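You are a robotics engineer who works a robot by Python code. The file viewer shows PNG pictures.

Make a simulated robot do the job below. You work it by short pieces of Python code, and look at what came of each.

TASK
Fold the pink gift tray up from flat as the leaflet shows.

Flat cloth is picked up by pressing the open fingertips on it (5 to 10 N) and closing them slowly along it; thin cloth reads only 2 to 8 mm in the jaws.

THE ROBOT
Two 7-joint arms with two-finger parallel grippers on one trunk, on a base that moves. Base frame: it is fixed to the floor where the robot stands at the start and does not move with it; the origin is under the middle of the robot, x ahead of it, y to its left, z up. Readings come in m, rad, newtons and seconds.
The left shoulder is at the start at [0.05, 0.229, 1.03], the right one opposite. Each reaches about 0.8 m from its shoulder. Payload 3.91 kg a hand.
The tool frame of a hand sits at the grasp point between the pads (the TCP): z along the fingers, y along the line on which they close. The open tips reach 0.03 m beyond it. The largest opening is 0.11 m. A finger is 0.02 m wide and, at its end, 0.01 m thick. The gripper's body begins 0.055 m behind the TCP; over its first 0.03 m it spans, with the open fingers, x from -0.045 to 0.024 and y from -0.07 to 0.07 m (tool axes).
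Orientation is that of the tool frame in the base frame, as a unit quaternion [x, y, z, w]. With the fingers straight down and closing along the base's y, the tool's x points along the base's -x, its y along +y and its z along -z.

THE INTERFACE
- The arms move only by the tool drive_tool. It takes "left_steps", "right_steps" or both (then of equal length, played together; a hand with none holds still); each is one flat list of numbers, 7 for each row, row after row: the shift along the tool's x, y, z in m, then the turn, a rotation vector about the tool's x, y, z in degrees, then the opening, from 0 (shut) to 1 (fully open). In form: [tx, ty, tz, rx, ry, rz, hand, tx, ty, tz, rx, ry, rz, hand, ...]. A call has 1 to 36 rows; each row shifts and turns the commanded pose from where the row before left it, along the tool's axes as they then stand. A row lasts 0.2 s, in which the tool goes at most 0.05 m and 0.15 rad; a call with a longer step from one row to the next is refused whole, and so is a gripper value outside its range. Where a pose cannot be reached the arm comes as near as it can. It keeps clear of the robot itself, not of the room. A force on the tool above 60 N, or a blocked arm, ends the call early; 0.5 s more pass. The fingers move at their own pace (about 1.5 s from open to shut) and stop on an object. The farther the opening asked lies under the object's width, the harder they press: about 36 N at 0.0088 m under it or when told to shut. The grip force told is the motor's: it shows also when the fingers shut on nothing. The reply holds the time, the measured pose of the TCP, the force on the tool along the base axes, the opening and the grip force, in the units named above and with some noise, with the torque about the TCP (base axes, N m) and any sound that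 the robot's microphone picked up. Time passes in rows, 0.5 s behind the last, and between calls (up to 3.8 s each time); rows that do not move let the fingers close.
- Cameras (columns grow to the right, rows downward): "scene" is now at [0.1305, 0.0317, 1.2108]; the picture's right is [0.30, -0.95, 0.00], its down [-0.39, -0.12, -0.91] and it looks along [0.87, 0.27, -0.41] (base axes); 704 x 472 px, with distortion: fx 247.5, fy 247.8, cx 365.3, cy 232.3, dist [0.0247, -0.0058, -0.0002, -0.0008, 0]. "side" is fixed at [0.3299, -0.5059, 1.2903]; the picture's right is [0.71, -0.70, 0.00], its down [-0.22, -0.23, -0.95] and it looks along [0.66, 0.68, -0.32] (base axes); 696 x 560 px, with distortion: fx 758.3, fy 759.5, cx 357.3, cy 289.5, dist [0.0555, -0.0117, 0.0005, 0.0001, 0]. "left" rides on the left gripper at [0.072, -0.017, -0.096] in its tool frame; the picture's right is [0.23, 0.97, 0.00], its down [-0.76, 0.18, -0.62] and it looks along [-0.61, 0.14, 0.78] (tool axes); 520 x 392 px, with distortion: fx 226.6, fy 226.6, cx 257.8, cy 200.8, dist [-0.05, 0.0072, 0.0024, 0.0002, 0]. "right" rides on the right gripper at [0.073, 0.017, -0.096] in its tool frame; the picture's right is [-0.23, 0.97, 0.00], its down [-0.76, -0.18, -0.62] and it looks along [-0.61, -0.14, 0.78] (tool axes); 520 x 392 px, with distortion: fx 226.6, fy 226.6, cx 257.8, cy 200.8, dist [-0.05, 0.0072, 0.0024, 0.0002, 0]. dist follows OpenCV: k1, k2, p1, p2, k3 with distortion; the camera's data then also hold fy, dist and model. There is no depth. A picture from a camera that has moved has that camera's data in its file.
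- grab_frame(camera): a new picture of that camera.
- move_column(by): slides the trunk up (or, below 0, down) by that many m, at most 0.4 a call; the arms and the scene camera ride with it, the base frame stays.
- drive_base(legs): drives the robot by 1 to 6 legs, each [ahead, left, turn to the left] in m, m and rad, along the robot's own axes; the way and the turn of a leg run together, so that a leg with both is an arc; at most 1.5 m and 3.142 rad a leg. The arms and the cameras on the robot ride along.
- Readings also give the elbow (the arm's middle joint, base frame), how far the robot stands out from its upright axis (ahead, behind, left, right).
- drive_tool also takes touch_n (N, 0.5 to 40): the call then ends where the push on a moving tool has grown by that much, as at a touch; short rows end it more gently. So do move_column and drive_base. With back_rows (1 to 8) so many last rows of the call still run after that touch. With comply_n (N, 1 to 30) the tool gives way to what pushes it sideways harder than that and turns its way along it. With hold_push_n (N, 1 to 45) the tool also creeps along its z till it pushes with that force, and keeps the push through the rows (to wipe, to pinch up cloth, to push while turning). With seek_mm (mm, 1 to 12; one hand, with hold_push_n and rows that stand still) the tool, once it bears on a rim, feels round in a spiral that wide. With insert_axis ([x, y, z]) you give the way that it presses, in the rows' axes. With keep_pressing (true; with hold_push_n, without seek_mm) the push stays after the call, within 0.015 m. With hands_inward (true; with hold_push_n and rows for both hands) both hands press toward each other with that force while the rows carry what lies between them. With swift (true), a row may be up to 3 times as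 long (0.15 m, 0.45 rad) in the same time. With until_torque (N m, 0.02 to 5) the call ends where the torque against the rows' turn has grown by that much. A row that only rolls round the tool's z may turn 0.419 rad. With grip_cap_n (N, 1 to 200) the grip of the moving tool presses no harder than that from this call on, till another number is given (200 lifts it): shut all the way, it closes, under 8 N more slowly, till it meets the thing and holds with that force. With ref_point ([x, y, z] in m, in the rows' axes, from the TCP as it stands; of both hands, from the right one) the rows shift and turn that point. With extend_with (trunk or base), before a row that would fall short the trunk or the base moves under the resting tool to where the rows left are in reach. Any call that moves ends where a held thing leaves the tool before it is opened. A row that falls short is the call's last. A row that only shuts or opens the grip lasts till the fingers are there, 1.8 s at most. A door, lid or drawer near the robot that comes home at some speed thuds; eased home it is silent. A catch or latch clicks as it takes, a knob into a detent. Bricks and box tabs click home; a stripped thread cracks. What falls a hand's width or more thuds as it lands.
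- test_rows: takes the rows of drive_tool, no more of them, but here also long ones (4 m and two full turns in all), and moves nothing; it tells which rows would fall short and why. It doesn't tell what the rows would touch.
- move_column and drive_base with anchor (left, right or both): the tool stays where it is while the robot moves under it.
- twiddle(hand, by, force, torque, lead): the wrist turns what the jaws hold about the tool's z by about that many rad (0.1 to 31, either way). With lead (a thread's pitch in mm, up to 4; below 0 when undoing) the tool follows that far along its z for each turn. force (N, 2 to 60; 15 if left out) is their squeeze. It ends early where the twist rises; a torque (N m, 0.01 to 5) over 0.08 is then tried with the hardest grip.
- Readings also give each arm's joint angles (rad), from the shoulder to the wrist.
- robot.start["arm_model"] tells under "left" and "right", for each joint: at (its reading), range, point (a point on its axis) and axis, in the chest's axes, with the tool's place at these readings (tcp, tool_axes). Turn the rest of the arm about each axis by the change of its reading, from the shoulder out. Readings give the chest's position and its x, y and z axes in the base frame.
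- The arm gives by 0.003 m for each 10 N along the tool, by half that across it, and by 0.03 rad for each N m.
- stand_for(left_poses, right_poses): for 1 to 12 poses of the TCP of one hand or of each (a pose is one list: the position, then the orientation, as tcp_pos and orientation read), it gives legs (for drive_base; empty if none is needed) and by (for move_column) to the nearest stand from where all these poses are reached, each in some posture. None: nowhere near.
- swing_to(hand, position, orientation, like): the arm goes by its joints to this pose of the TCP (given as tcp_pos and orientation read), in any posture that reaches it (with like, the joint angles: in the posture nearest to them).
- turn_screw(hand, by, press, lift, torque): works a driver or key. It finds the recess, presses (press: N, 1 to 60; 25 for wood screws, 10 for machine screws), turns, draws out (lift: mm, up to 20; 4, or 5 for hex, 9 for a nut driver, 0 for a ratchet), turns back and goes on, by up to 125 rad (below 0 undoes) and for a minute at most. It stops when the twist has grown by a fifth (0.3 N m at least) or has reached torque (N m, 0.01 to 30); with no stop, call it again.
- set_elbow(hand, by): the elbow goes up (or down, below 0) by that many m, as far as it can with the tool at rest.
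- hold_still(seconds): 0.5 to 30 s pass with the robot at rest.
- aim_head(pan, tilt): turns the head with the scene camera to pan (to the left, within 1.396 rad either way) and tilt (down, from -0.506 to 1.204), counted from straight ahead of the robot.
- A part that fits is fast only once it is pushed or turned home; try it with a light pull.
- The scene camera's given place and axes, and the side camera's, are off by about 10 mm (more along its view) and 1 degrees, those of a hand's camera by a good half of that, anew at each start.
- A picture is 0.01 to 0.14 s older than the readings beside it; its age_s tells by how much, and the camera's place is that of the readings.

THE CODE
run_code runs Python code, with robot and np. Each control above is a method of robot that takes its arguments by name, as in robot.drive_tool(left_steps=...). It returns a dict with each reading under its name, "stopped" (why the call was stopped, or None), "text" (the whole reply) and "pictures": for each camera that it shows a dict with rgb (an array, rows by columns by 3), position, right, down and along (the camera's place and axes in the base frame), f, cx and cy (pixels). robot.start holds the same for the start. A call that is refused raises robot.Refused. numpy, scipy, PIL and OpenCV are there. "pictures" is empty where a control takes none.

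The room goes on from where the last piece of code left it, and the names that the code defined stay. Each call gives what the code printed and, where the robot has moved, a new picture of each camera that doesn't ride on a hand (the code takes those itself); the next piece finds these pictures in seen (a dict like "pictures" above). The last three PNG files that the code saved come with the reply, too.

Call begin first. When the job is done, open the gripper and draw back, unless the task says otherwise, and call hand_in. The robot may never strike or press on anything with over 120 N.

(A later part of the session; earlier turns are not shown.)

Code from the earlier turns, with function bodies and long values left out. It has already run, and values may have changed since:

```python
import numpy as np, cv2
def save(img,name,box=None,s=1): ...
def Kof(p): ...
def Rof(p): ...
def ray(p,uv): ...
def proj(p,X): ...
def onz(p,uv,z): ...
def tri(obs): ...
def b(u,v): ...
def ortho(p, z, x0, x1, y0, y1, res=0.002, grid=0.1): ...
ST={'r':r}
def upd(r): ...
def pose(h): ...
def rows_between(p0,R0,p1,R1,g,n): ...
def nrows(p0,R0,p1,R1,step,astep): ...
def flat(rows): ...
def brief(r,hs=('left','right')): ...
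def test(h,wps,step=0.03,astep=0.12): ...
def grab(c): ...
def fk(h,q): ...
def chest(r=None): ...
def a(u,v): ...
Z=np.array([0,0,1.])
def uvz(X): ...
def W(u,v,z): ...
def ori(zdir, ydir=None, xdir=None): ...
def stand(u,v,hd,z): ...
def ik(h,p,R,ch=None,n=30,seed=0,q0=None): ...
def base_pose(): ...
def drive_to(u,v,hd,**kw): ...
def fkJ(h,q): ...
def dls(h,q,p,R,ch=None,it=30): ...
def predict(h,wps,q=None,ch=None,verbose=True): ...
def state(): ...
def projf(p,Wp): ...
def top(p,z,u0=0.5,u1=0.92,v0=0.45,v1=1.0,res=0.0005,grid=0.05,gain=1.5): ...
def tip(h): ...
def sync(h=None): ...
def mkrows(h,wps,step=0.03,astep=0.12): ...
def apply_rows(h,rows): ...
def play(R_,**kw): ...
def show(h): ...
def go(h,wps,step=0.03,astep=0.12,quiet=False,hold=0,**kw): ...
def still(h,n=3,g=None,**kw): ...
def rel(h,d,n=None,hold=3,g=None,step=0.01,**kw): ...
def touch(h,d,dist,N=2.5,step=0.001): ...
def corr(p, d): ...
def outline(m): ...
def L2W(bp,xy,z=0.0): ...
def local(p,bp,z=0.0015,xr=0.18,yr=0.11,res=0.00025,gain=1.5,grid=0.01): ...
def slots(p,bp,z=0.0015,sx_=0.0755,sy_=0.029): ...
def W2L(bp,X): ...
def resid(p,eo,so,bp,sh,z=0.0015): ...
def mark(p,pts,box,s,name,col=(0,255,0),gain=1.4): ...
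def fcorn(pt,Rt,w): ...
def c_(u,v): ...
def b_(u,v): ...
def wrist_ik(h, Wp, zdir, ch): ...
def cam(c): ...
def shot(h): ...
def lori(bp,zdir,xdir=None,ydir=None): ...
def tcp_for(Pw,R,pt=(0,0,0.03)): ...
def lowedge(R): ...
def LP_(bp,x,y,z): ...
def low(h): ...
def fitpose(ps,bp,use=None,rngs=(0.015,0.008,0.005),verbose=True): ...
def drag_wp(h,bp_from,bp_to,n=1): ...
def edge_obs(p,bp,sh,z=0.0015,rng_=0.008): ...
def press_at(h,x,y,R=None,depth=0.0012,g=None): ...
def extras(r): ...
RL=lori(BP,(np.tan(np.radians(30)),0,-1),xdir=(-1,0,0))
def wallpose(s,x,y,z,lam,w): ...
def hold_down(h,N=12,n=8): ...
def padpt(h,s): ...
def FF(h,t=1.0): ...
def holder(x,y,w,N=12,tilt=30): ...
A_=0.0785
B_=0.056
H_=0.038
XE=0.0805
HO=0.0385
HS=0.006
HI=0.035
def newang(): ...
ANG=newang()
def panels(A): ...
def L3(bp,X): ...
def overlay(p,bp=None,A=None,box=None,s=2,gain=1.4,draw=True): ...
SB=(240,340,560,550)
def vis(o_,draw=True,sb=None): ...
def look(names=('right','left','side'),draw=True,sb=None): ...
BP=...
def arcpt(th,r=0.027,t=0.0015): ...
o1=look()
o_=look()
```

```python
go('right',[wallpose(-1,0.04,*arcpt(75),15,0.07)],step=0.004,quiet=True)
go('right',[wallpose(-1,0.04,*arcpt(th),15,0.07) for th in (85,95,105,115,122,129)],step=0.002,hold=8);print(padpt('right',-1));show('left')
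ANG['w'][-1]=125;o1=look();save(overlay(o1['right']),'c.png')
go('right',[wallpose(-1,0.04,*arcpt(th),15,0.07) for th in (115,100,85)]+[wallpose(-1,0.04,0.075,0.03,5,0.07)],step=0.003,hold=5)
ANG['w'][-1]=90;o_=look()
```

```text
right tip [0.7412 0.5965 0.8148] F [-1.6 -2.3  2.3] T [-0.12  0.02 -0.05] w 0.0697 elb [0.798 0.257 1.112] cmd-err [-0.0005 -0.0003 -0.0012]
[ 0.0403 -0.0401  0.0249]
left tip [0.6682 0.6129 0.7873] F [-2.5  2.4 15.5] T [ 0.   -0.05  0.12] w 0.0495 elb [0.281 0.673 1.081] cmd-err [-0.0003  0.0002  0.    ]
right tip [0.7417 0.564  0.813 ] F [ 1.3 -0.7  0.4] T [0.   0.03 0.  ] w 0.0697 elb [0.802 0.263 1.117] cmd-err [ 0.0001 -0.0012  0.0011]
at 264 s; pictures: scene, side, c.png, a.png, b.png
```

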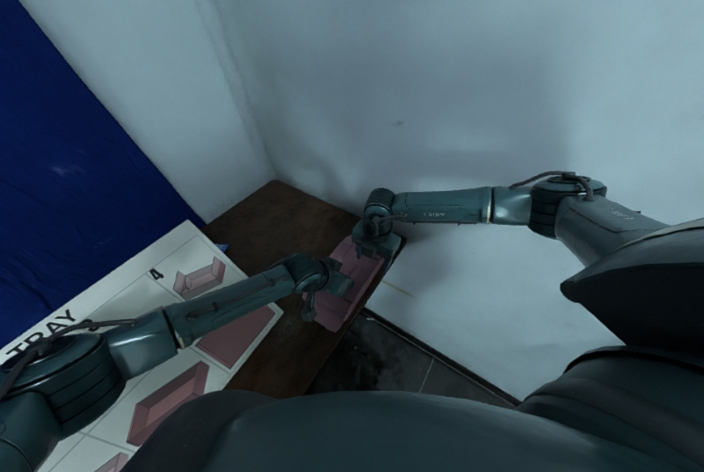

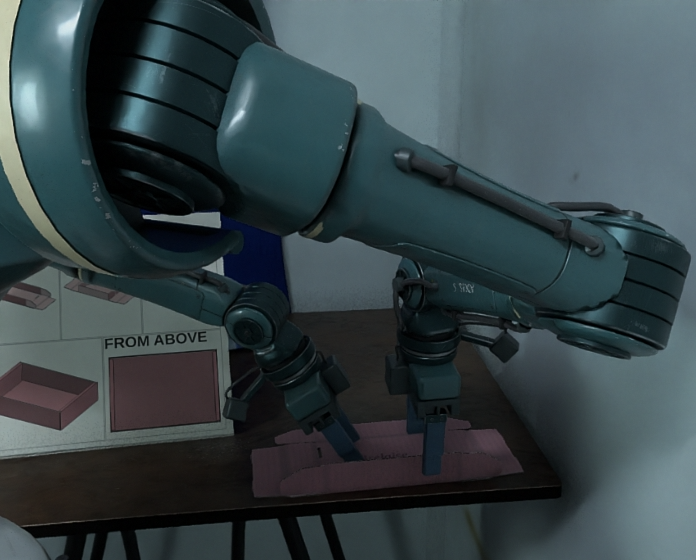

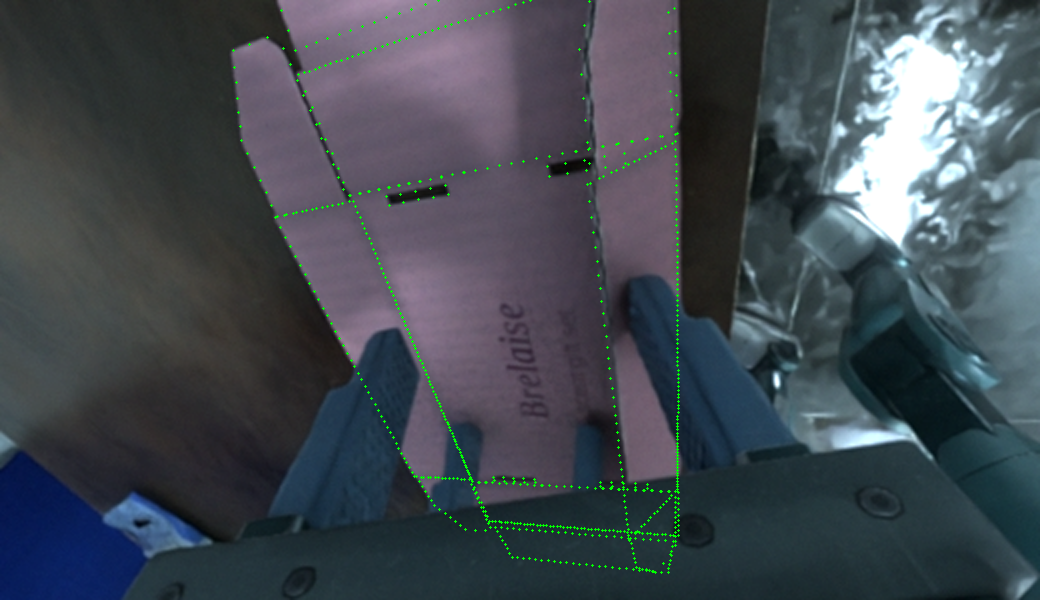

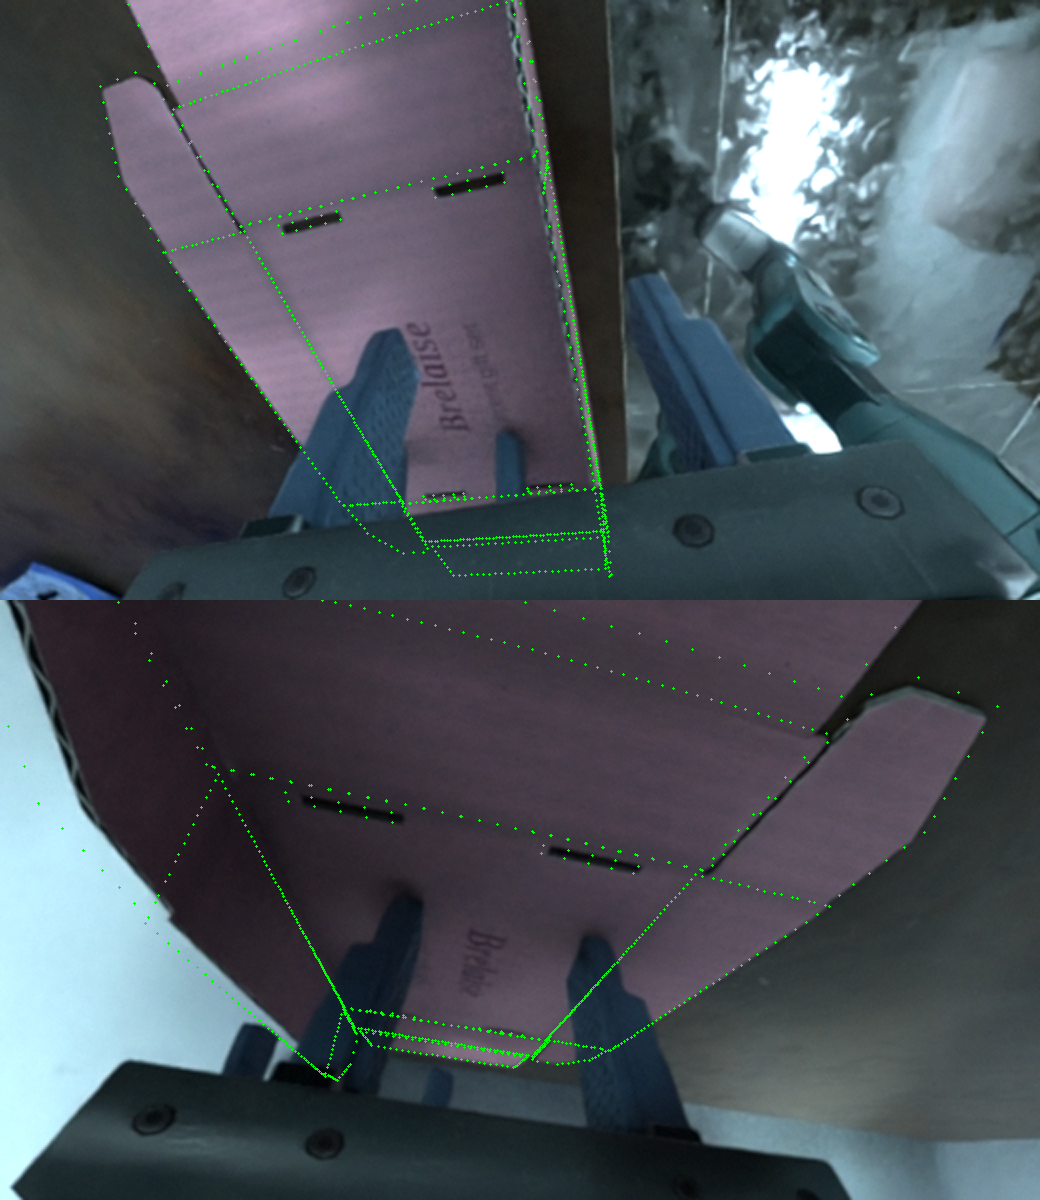

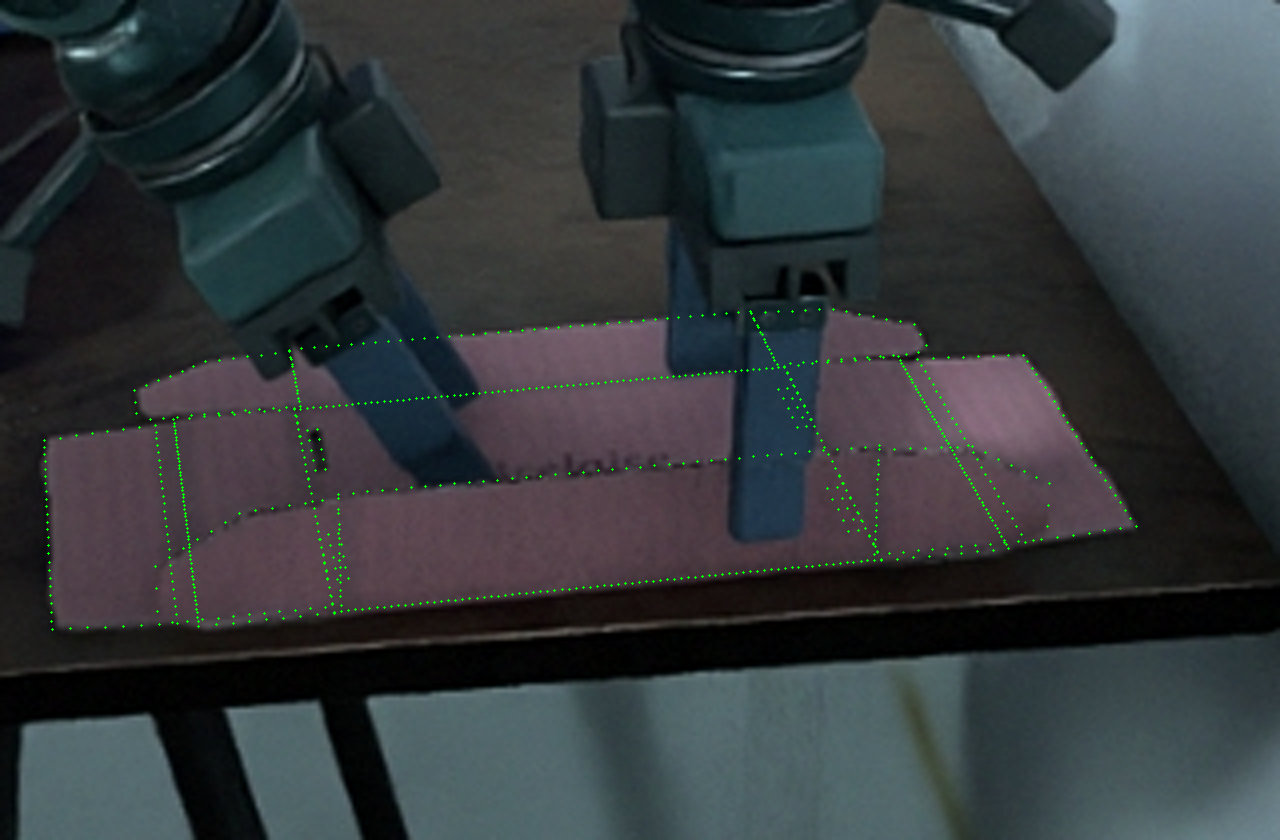

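```python
def left_away():
    sync('left');rel('left',(-0.005,0,0.012),hold=1,quiet=True);sync('left')
    rel('left',(-0.03,0,0.07),hold=0,quiet=True,step=0.02)
    go('left',[(tcp_for(W(0.55,0.59,0.96),RL),ori((0.3,0,-1),xdir=(-1,0,0)))],hold=1)
left_away()
Rp=lori(BP,(0,0,-1),xdir=(1,0,0))
wp=[(tcp_for(LP_(BP,0.0,-0.0567,0.03),Rp),Rp,0.3),(tcp_for(LP_(BP,0.0,-0.0567,0.012),Rp),Rp,0.3)]
go('right',[wallpose(-1,0.02,0.075,0.03,0,0.05)],step=0.01,quiet=True)
go('right',wp,step=0.01,hold=2)
o_=look();BPn=fitpose([o_['left'],o_['side']],BP,use=lambda e:not(e[3][1]<0),rngs=(0.006,0.005))
```

```text
left tip [0.5432 0.5875 0.9573] F [-0.6  0.4  0.4] T [-0.    0.04 -0.01] w 0.0496 elb [0.226 0.743 1.18 ] cmd-err [ 0.0004  0.0025 -0.0001]
right tip [0.7004 0.5462 0.7933] F [ 0.6 -0.4  0.7] T [0.01 0.01 0.03] w 0.0326 elb [0.795 0.276 1.106] cmd-err [ 0.002  -0.0015 -0.0002]
blank [0.6985 0.6007] 1.7 deg [(14, 0), (16, 1)] rms 0.43 mm
at 271 s; pictures: scene, side, a.png, b.png
```

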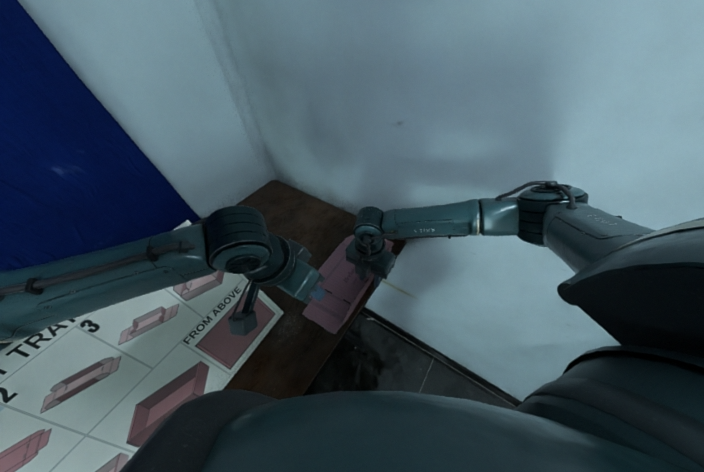

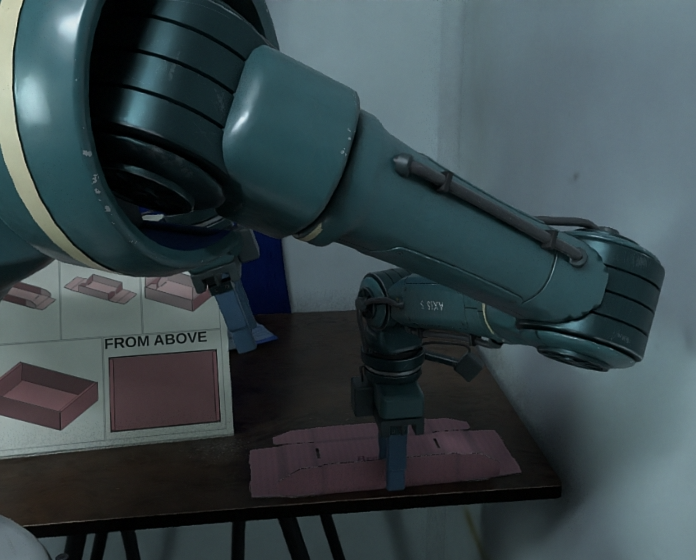

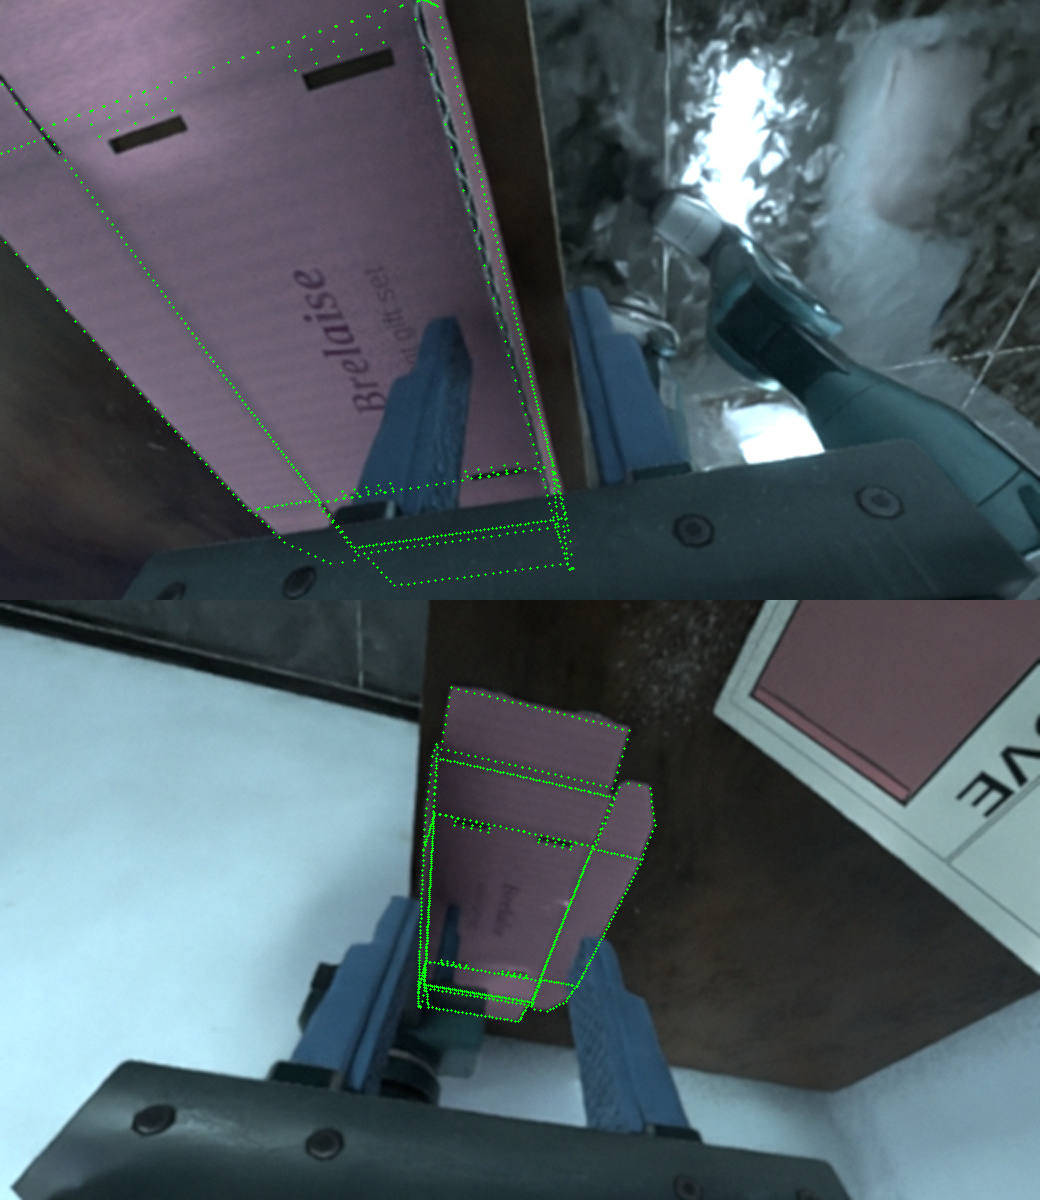

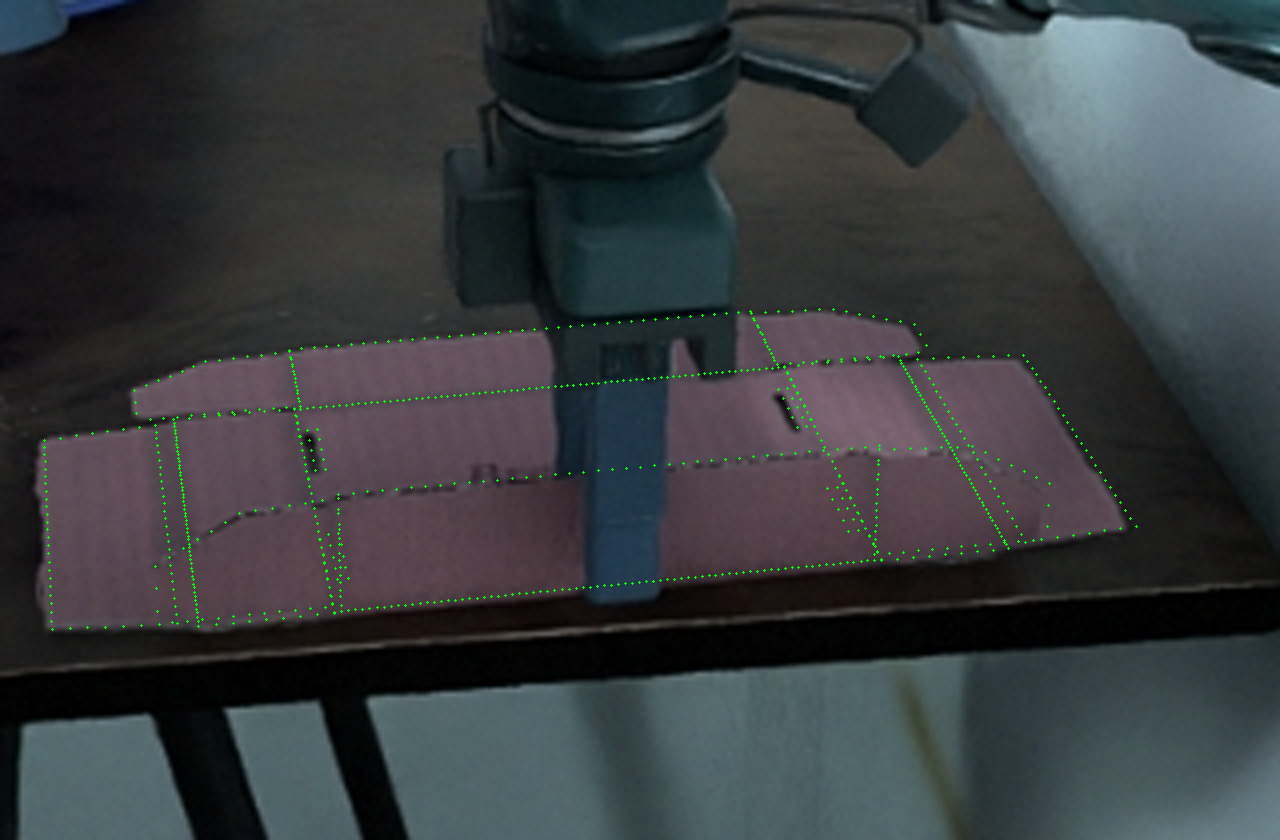

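```python
BP=BPn
rel('left',(-0.06,0,0.04),hold=0,step=0.03)
still('right',6,g=0.0,grip_cap_n=15);show('right');print(ST['r']['right_grasp_force'])
def move_tray(h,to,n=1,dz=0.0,step=0.008,astep=0.08,chk=True):
    global BP
    wp=[(p+dz*Z,R) for p,R in drag_wp(h,BP,np.array(to,float),n)]
    if chk:
        q,mu,me=predict(h,wp)
        assert mu<0.83 and me<0.002
    r=go(h,wp,step=step,astep=astep,hold=2);BP=np.array(to,float);return r
move_tray('right',(0.707,0.655,BP[2]),dz=0.001)
move_tray('right',(0.707,0.665,np.radians(90)),n=9)
o_=look(sb=(240,320,560,550))
```

```text
left tip [0.4851 0.5872 0.9979] F [ 0.2 -0.6  0.5] T [0.03 0.04 0.01] w 0.0496 elb [0.175 0.757 1.198] cmd-err [-0.0015  0.0028 -0.0006]
right tip [0.7007 0.5464 0.7934] F [-0.  -0.3 -0.3] T [-0.05 -0.    0.02] w 0.0007 elb [0.795 0.276 1.106] cmd-err [ 0.0017 -0.0016 -0.0003]
35.1
right q [ 0.99  0.57 -1.44  1.39 -2.03  1.3   1.83] elbow [0.775 0.319 1.102] wrist [0.711 0.599 1.014] max u 0.784 err 0.0000
right tip [0.7095 0.6007 0.7947] F [-0.3  0.3 -0.2] T [0.02 0.01 0.  ] w 0.0007 elb [0.774 0.324 1.1  ] cmd-err [ 0.0013 -0.0016 -0.0006]
right q [ 1.12  0.35 -1.53  0.88 -1.83  1.22 -0.  ] elbow [0.744 0.387 1.122] wrist [0.763 0.667 1.014] max u 0.776 err 0.0002
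right tip [0.7625 0.6681 0.7938] F [0.6 0.3 1.1] T [-0.02  0.02  0.03] w 0.0006 elb [0.743 0.389 1.121] cmd-err [ 0.0004 -0.0009  0.0003]
at 283 s; pictures: scene, side, a.png, b.png
```

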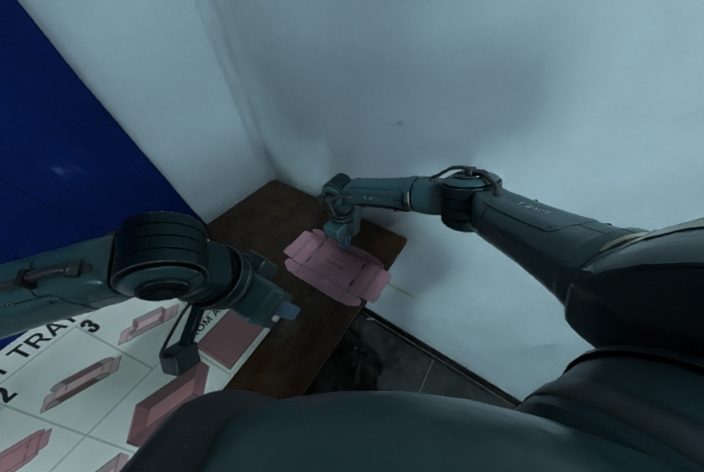

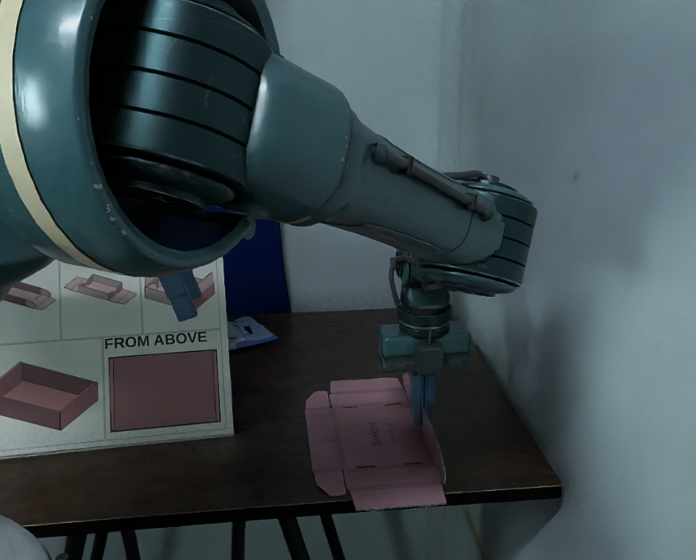

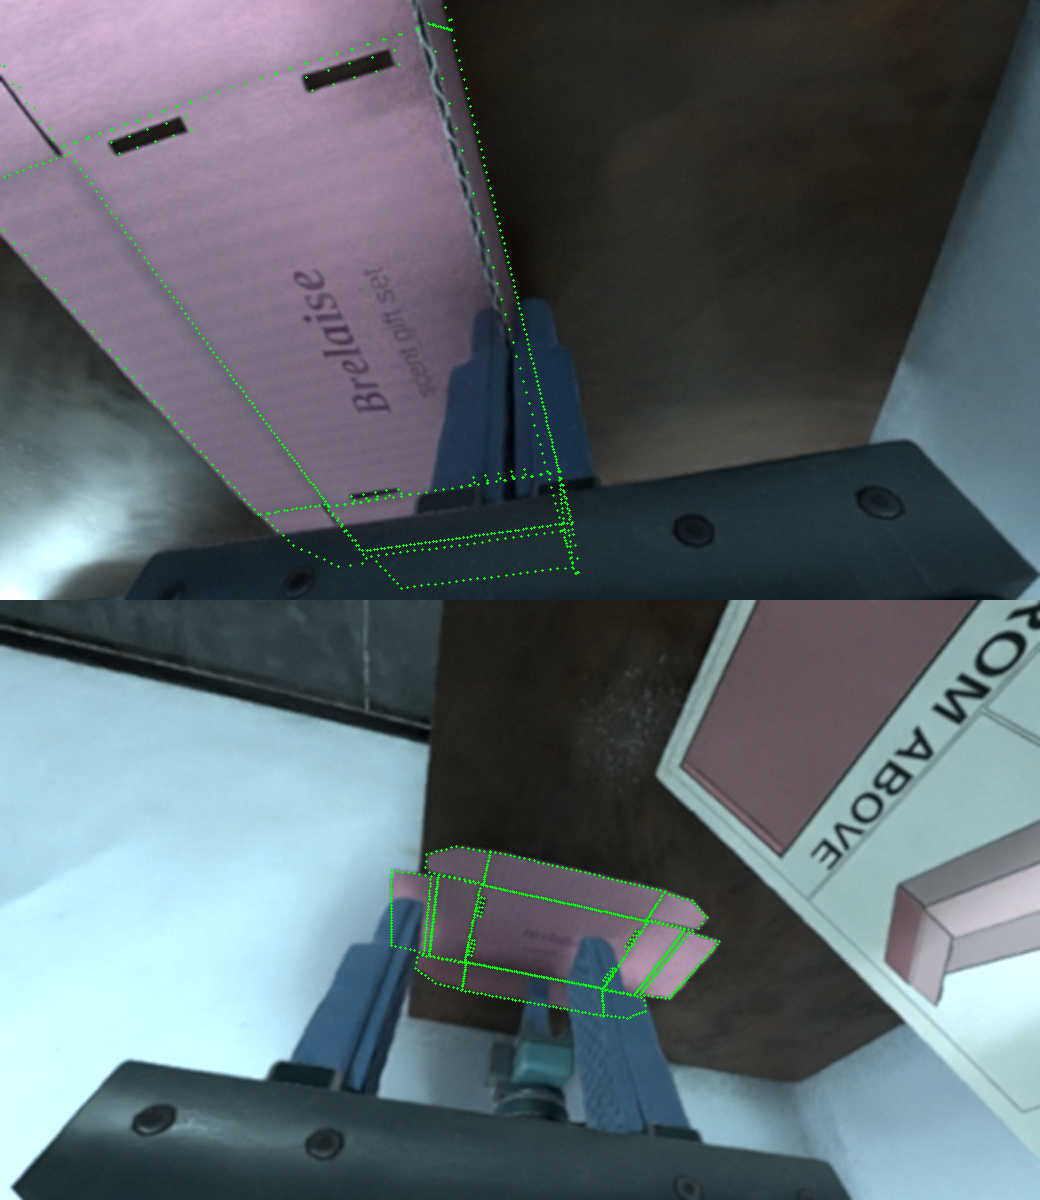

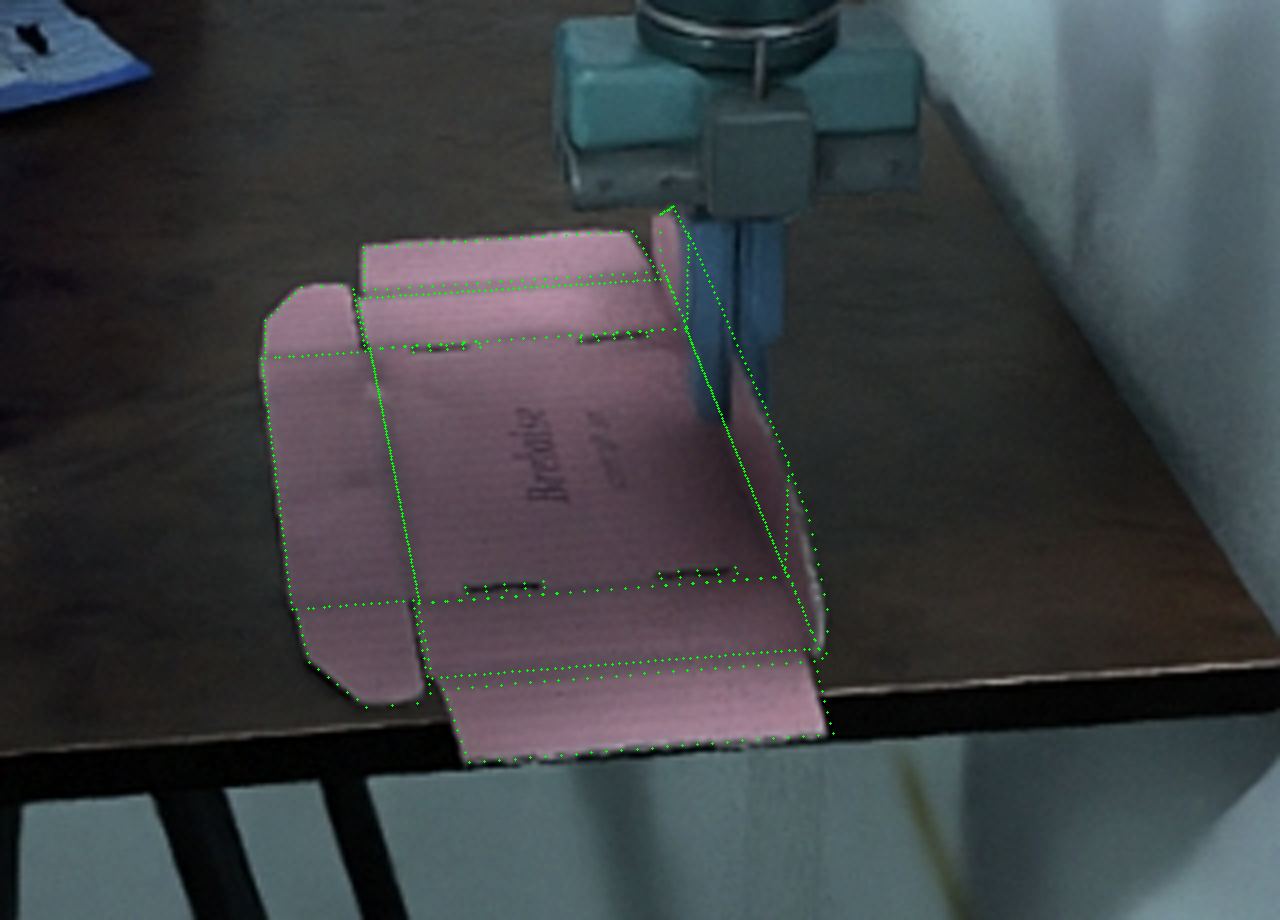

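```python
print(ST['r']['right_grasp_force'])
move_tray('right',(0.707,0.655,np.radians(179.5)),n=9)
move_tray('right',(0.698,0.596,np.radians(179.5)),dz=-0.0005)
still('right',5,g=0.25)
rel('right',(0,0,0.05),hold=0,step=0.02)
BP=np.array([BP[0],BP[1],BP[2]-np.pi]);ANG=newang();ANG['w'][1]=90
wpA=[(W(0.73,0.60,0.87),ori((0,0,-1),xdir=(0,1,0))),(W(0.745,0.56,0.87),ori((0,0,-1),xdir=(1,0,0)),0.07/0.11)]
predict('right',wpA);go('right',wpA,hold=1)
o_=look();BP=fitpose([o_['left'],o_['side'],o_['right']],BP,use=lambda e:abs(e[3][1])<0.058 or e[3][1]<0,rngs=(0.006,0.005));vis(o_)
```

```text
35.6
right q [ 1.15  0.15 -1.59  0.72 -1.79  1.21 -1.51] elbow [0.7   0.431 1.124] wrist [0.705 0.711 1.014] max u 0.762 err 0.0002
right tip [0.7047 0.7137 0.7936] F [ 1.3 -0.3 -0.5] T [-0.02  0.01 -0.02] w 0.0006 elb [0.697 0.434 1.122] cmd-err [ 0.0006 -0.0029  0.0005]
right q [ 1.14  0.39 -1.64  1.16 -1.86  1.21 -1.29] elbow [0.753 0.379 1.126] wrist [0.696 0.652 1.014] max u 0.753 err 0.0001
right tip [0.6957 0.6534 0.7942] F [-0.1  0.1  0.1] T [-0.03 -0.03  0.01] w 0.0006 elb [0.75  0.38  1.126] cmd-err [ 0.0005 -0.0015 -0.0006]
right tip [0.694  0.6525 0.8422] F [ 0.2 -0.3 -0.2] T [ 0.03 -0.02  0.03] w 0.0278 elb [0.768 0.375 1.148] cmd-err [ 0.0022 -0.0006  0.0014]
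right q [ 0.98  0.75 -1.33  1.58 -2.    1.4   1.82] elbow [0.801 0.27  1.12 ] wrist [0.745 0.56  1.06 ] max u 0.801 err 0.0001
right tip [0.7439 0.561  0.8382] F [-0.7  0.6 -0.3] T [-0.    0.04  0.01] w 0.0698 elb [0.801 0.276 1.118] cmd-err [ 0.0011 -0.001   0.0018]
blank [0.6944 0.5963] -1.0 deg [(15, 0), (21, 0), (2, 0)] rms 0.51 mm
at 301 s; pictures: scene, side, a.png, b.png
```

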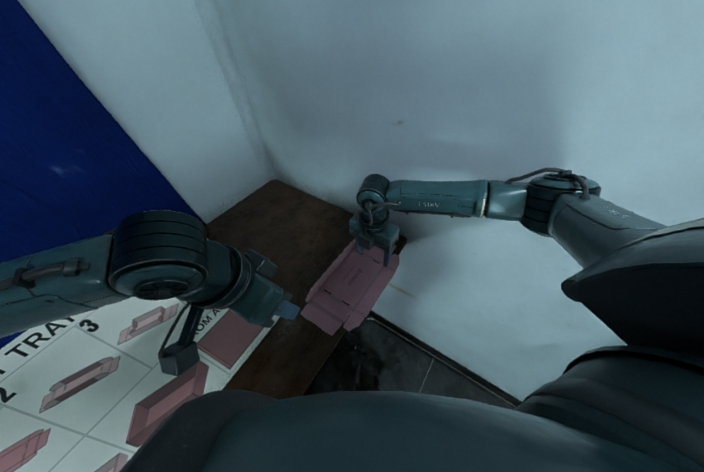

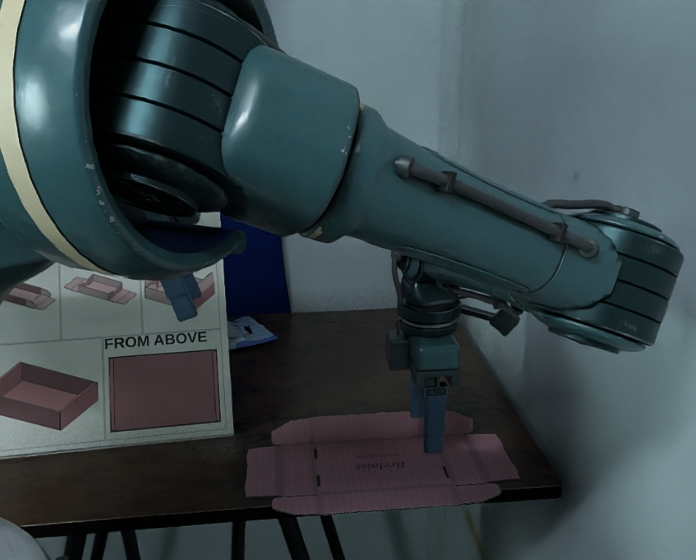

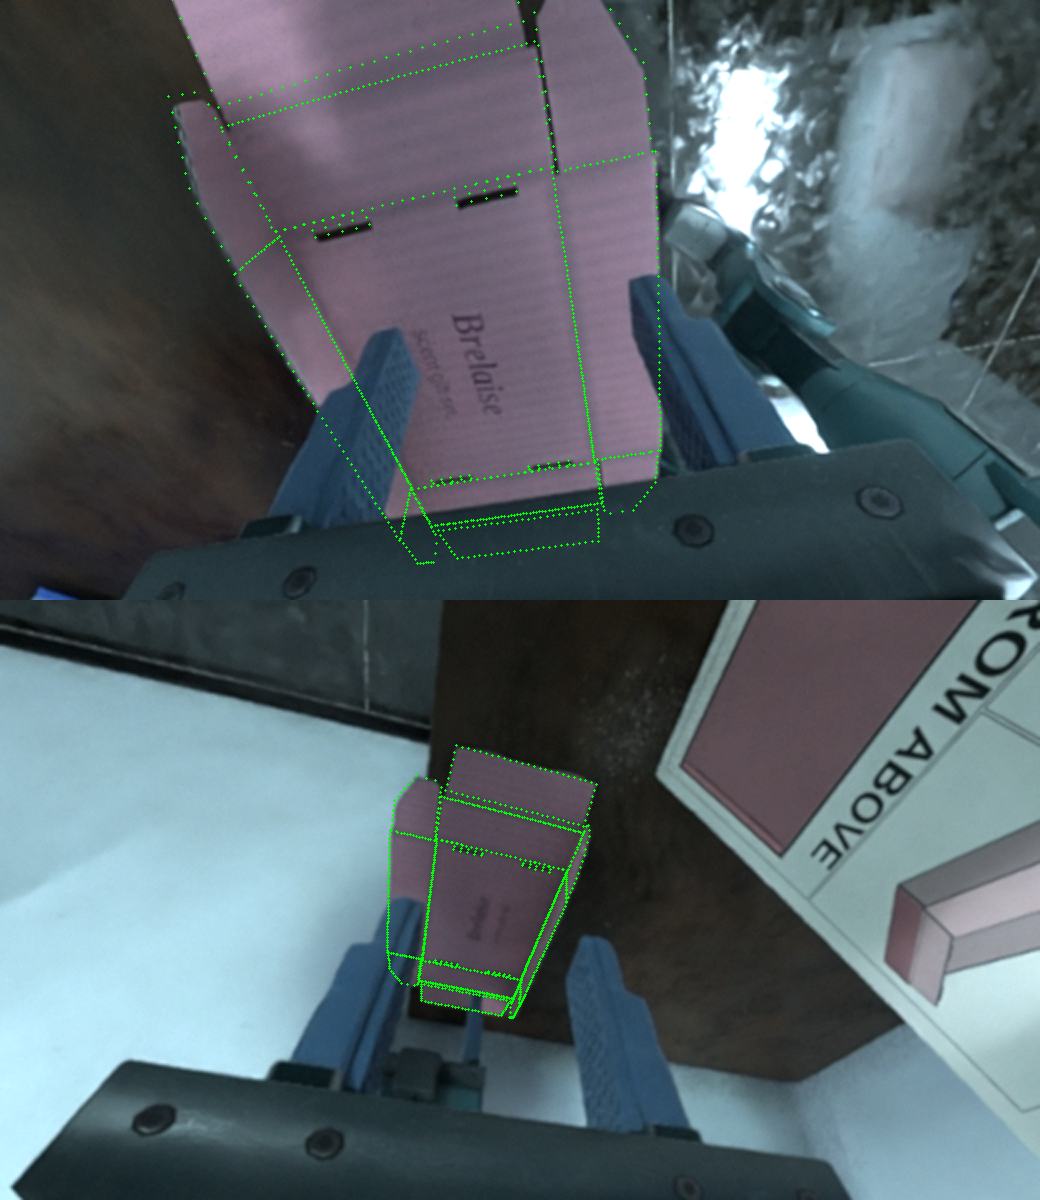

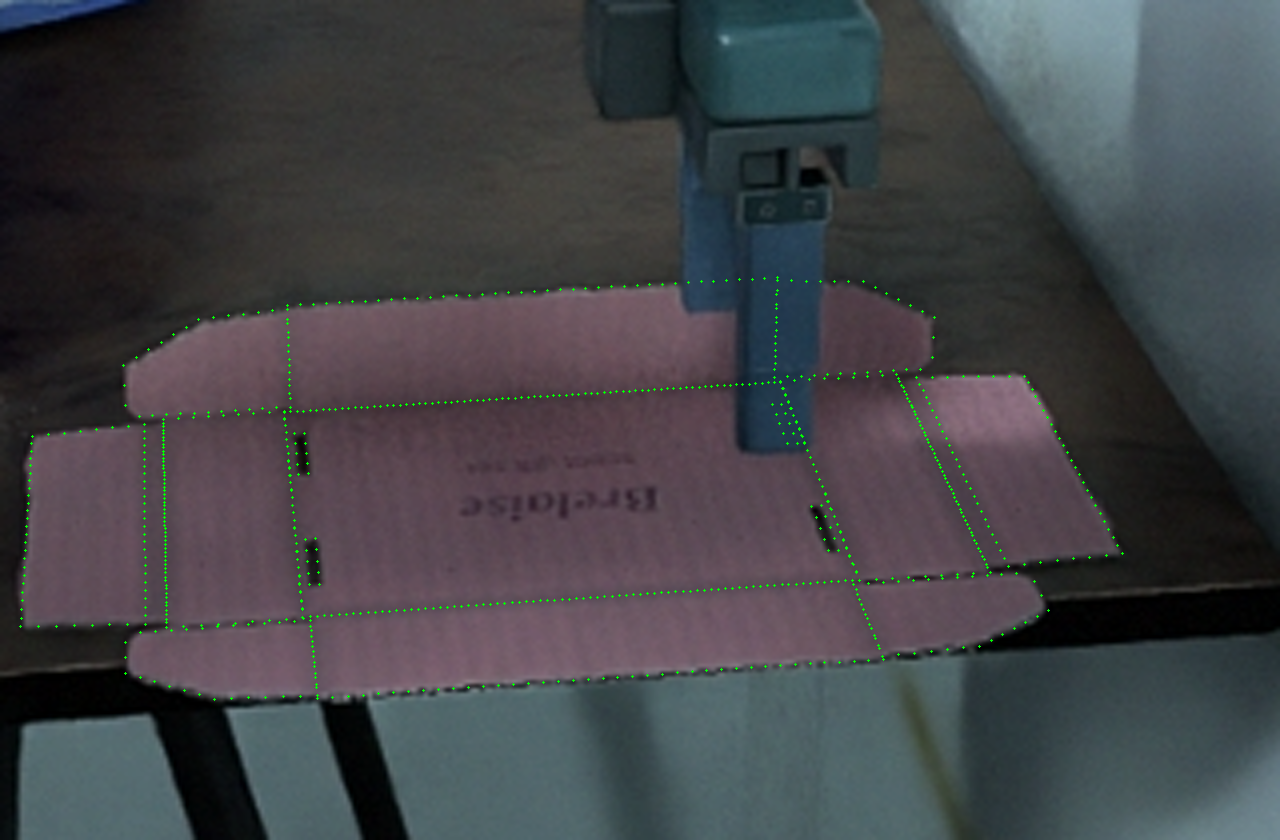

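```python
go('right',[wallpose(-1,0.04,0.104,0.04,15,0.07),wallpose(-1,0.04,0.104,0.02,28,0.07)],hold=1)
go('left',[(tcp_for(LP_(BP,-0.07,0.01,0.09),RL),RL)],hold=0)
holder(-0.04,0.010,0.05,N=16)
go('right',[wallpose(-1,0.04,0.100,-0.010,28,0.07),wallpose(-1,0.04,0.092,-0.020,28,0.07),wallpose(-1,0.04,0.0865,-0.020,28,0.07)],step=0.006,hold=2);print(padpt('right',-1))
def edgept(th): a_=np.radians(th);return B_+H_*np.cos(a_)-0.0080,H_*np.sin(a_)-0.016
for ths in ((0,10,20),(30,40,50,58)):
    go('right',[wallpose(-1,0.04,*edgept(th),28,0.07) for th in ths],step=0.002,hold=6);print(padpt('right',-1))
ANG['w'][-1]=58;o_=look();show('left')
```

```text
right tip [0.7334 0.524  0.8175] F [ 0.1 -0.5  0. ] T [ 0.   -0.04 -0.02] w 0.0698 elb [0.806 0.153 1.123] cmd-err [-0.0004 -0.0016  0.    ]
left tip [0.6271 0.6054 0.8709] F [-0.1  0.1  0. ] T [-0.03 -0.01 -0.03] w 0.0496 elb [0.24  0.713 1.114] cmd-err [-0.0026  0.0021  0.0002]
  ! ["stopped in row 8 (left hand): the force on the tool changed by as much as was asked; the commanded pose now lies on the row's line, as far along as the tool got"]
left tip [0.6645 0.6048 0.7874] F [-0.2 -0.   0.1] T [-0.04  0.03  0.03] w 0.0496 elb [0.279 0.673 1.079] cmd-err [-0.0001  0.0001  0.    ]
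left tip [0.6648 0.6049 0.787 ] F [-5.2  0.2 16.1] T [-0.04  0.03  0.06] w 0.0496 elb [0.281 0.671 1.077] cmd-err [0. 0. 0.]
right tip [0.7319 0.541  0.7774] F [ 0.5 -0.5 -0.2] T [-0.04  0.02  0.01] w 0.0698 elb [0.794 0.176 1.099] cmd-err [ 0.0016 -0.0012  0.    ]
[ 0.0382 -0.0855 -0.0199]
right tip [0.7331 0.543  0.7933] F [ 0.7 -3.2 -2. ] T [-0.01 -0.02  0.07] w 0.0702 elb [0.8   0.17  1.104] cmd-err [ 0.0004 -0.0005  0.0011]
[ 0.0394 -0.0837 -0.004 ]
right tip [0.7339 0.5583 0.8126] F [ 0.3 -3.5  0.7] T [-0.08  0.01  0.03] w 0.0701 elb [0.802 0.182 1.109] cmd-err [-0.0001 -0.0002  0.001 ]
[ 0.0399 -0.0684  0.0153]
left tip [0.6659 0.6061 0.7863] F [-3.8  0.9 17. ] T [-0.06 -0.01  0.12] w 0.0496 elb [0.281 0.671 1.076] cmd-err [-0.001  -0.0012  0.0008]
at 322 s; pictures: scene, side, a.png, b.png
```

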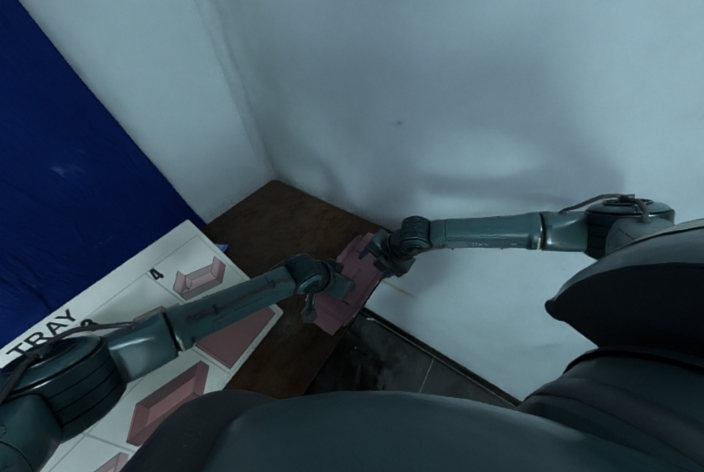

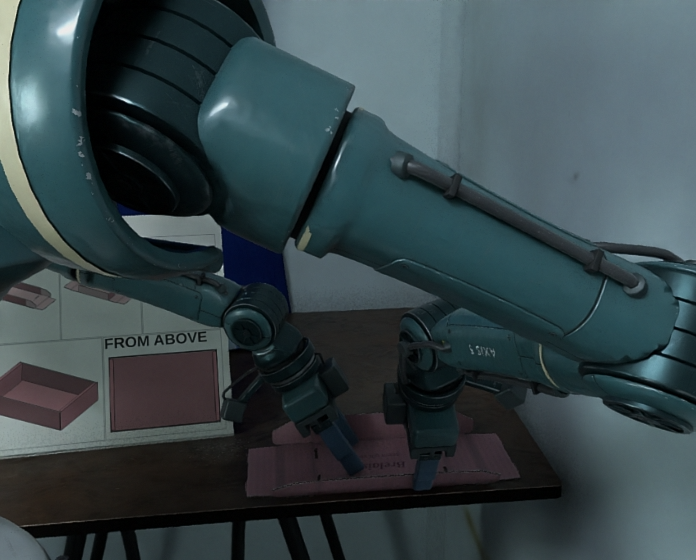

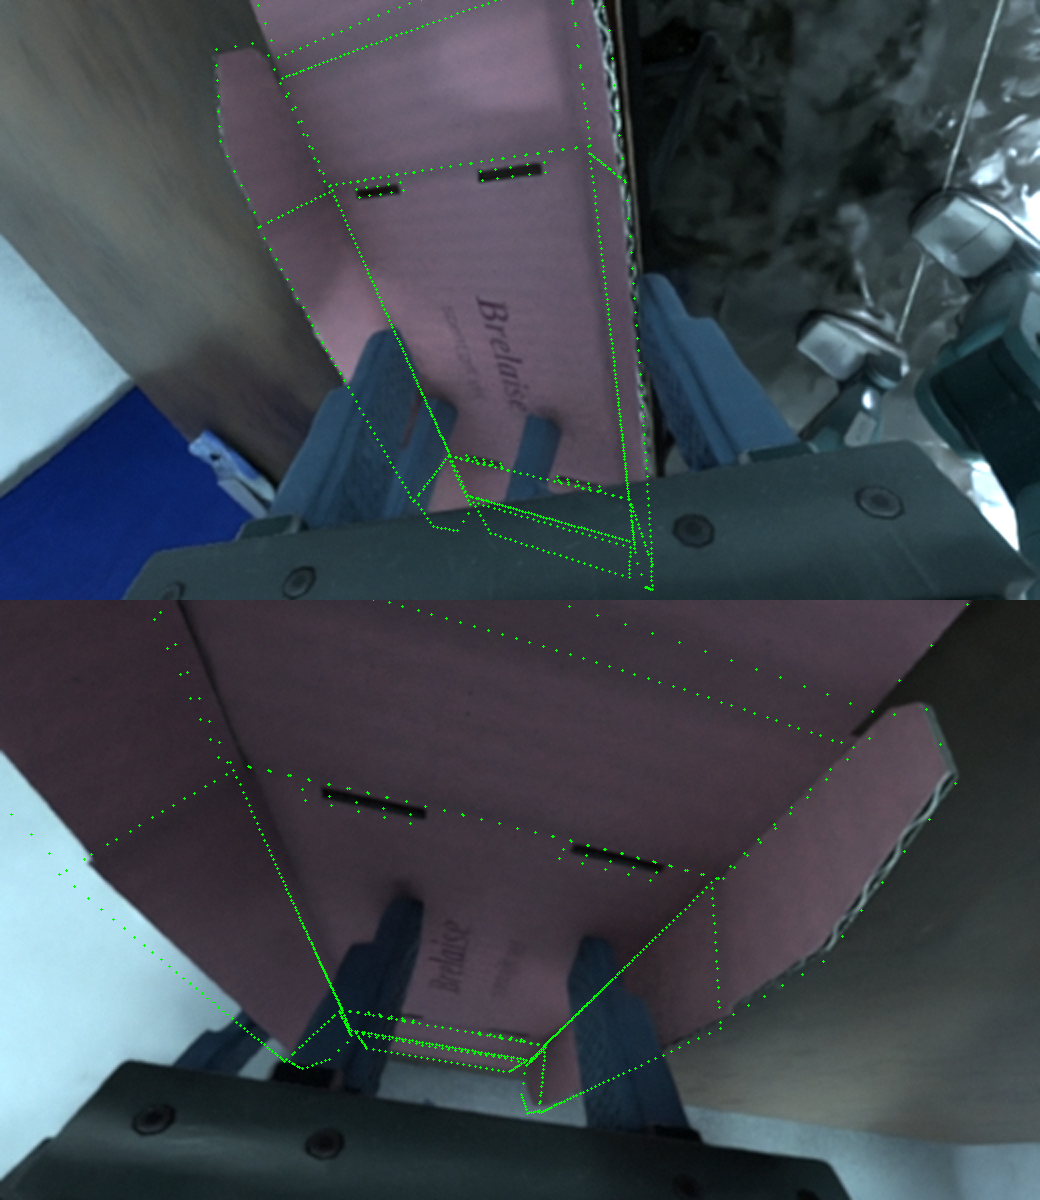

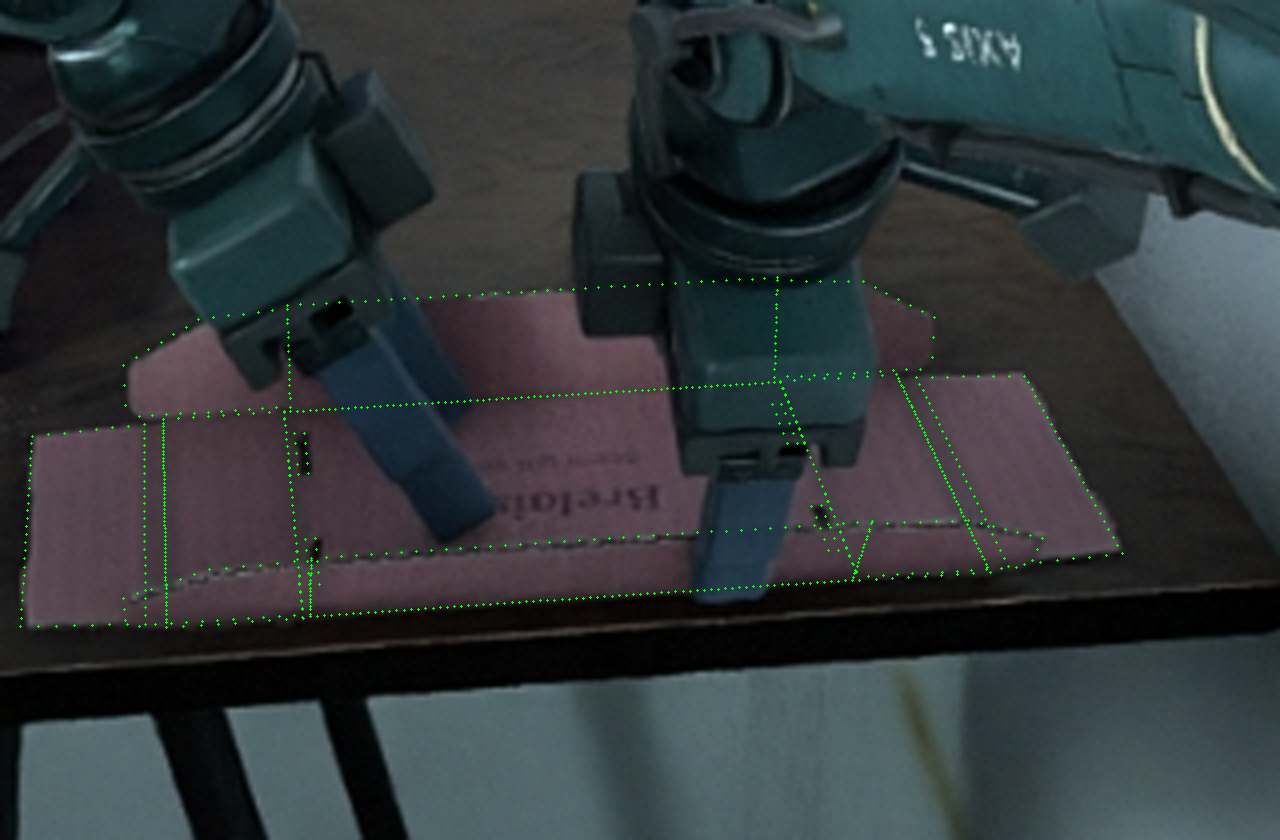

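```python
BP=BP+np.array([0.0005,0.0008,0.003])
go('right',[wallpose(-1,0.04,*arcpt(50,0.026),28,0.07)],step=0.003,quiet=True)
go('right',[wallpose(-1,0.04,*arcpt(th),max(15,88-th),0.07) for th in (60,68,76,84,92,100,108,115,122,129)],step=0.002,astep=0.04,hold=8);print(padpt('right',-1));show('left')
ANG['w'][-1]=125;o1=look();save(overlay(o1['right']),'c.png')
go('right',[wallpose(-1,0.04,*arcpt(th),15,0.07) for th in (115,100,85)]+[wallpose(-1,0.04,0.075,0.03,5,0.07)],step=0.003,hold=5)
ANG['w'][-1]=90;o_=look()
```

```text
right tip [0.7342 0.5907 0.8132] F [ 0.4 -1.6  2.5] T [-0.11  0.   -0.03] w 0.07 elb [0.794 0.25  1.099] cmd-err [ 0.0006 -0.0009  0.0004]
[ 0.0393 -0.0396  0.0233]
left tip [0.6661 0.6063 0.7863] F [-2.9  1.4 16. ] T [-0.04  0.01  0.13] w 0.0496 elb [0.281 0.671 1.076] cmd-err [-0.0011 -0.0013  0.0008]
right tip [0.7316 0.5573 0.8143] F [ 1.4 -0.2  0.2] T [-0.   -0.01  0.01] w 0.0699 elb [0.798 0.254 1.107] cmd-err [ 0.0028 -0.0011 -0.0002]
at 335 s; pictures: scene, side, c.png, a.png, b.png
```

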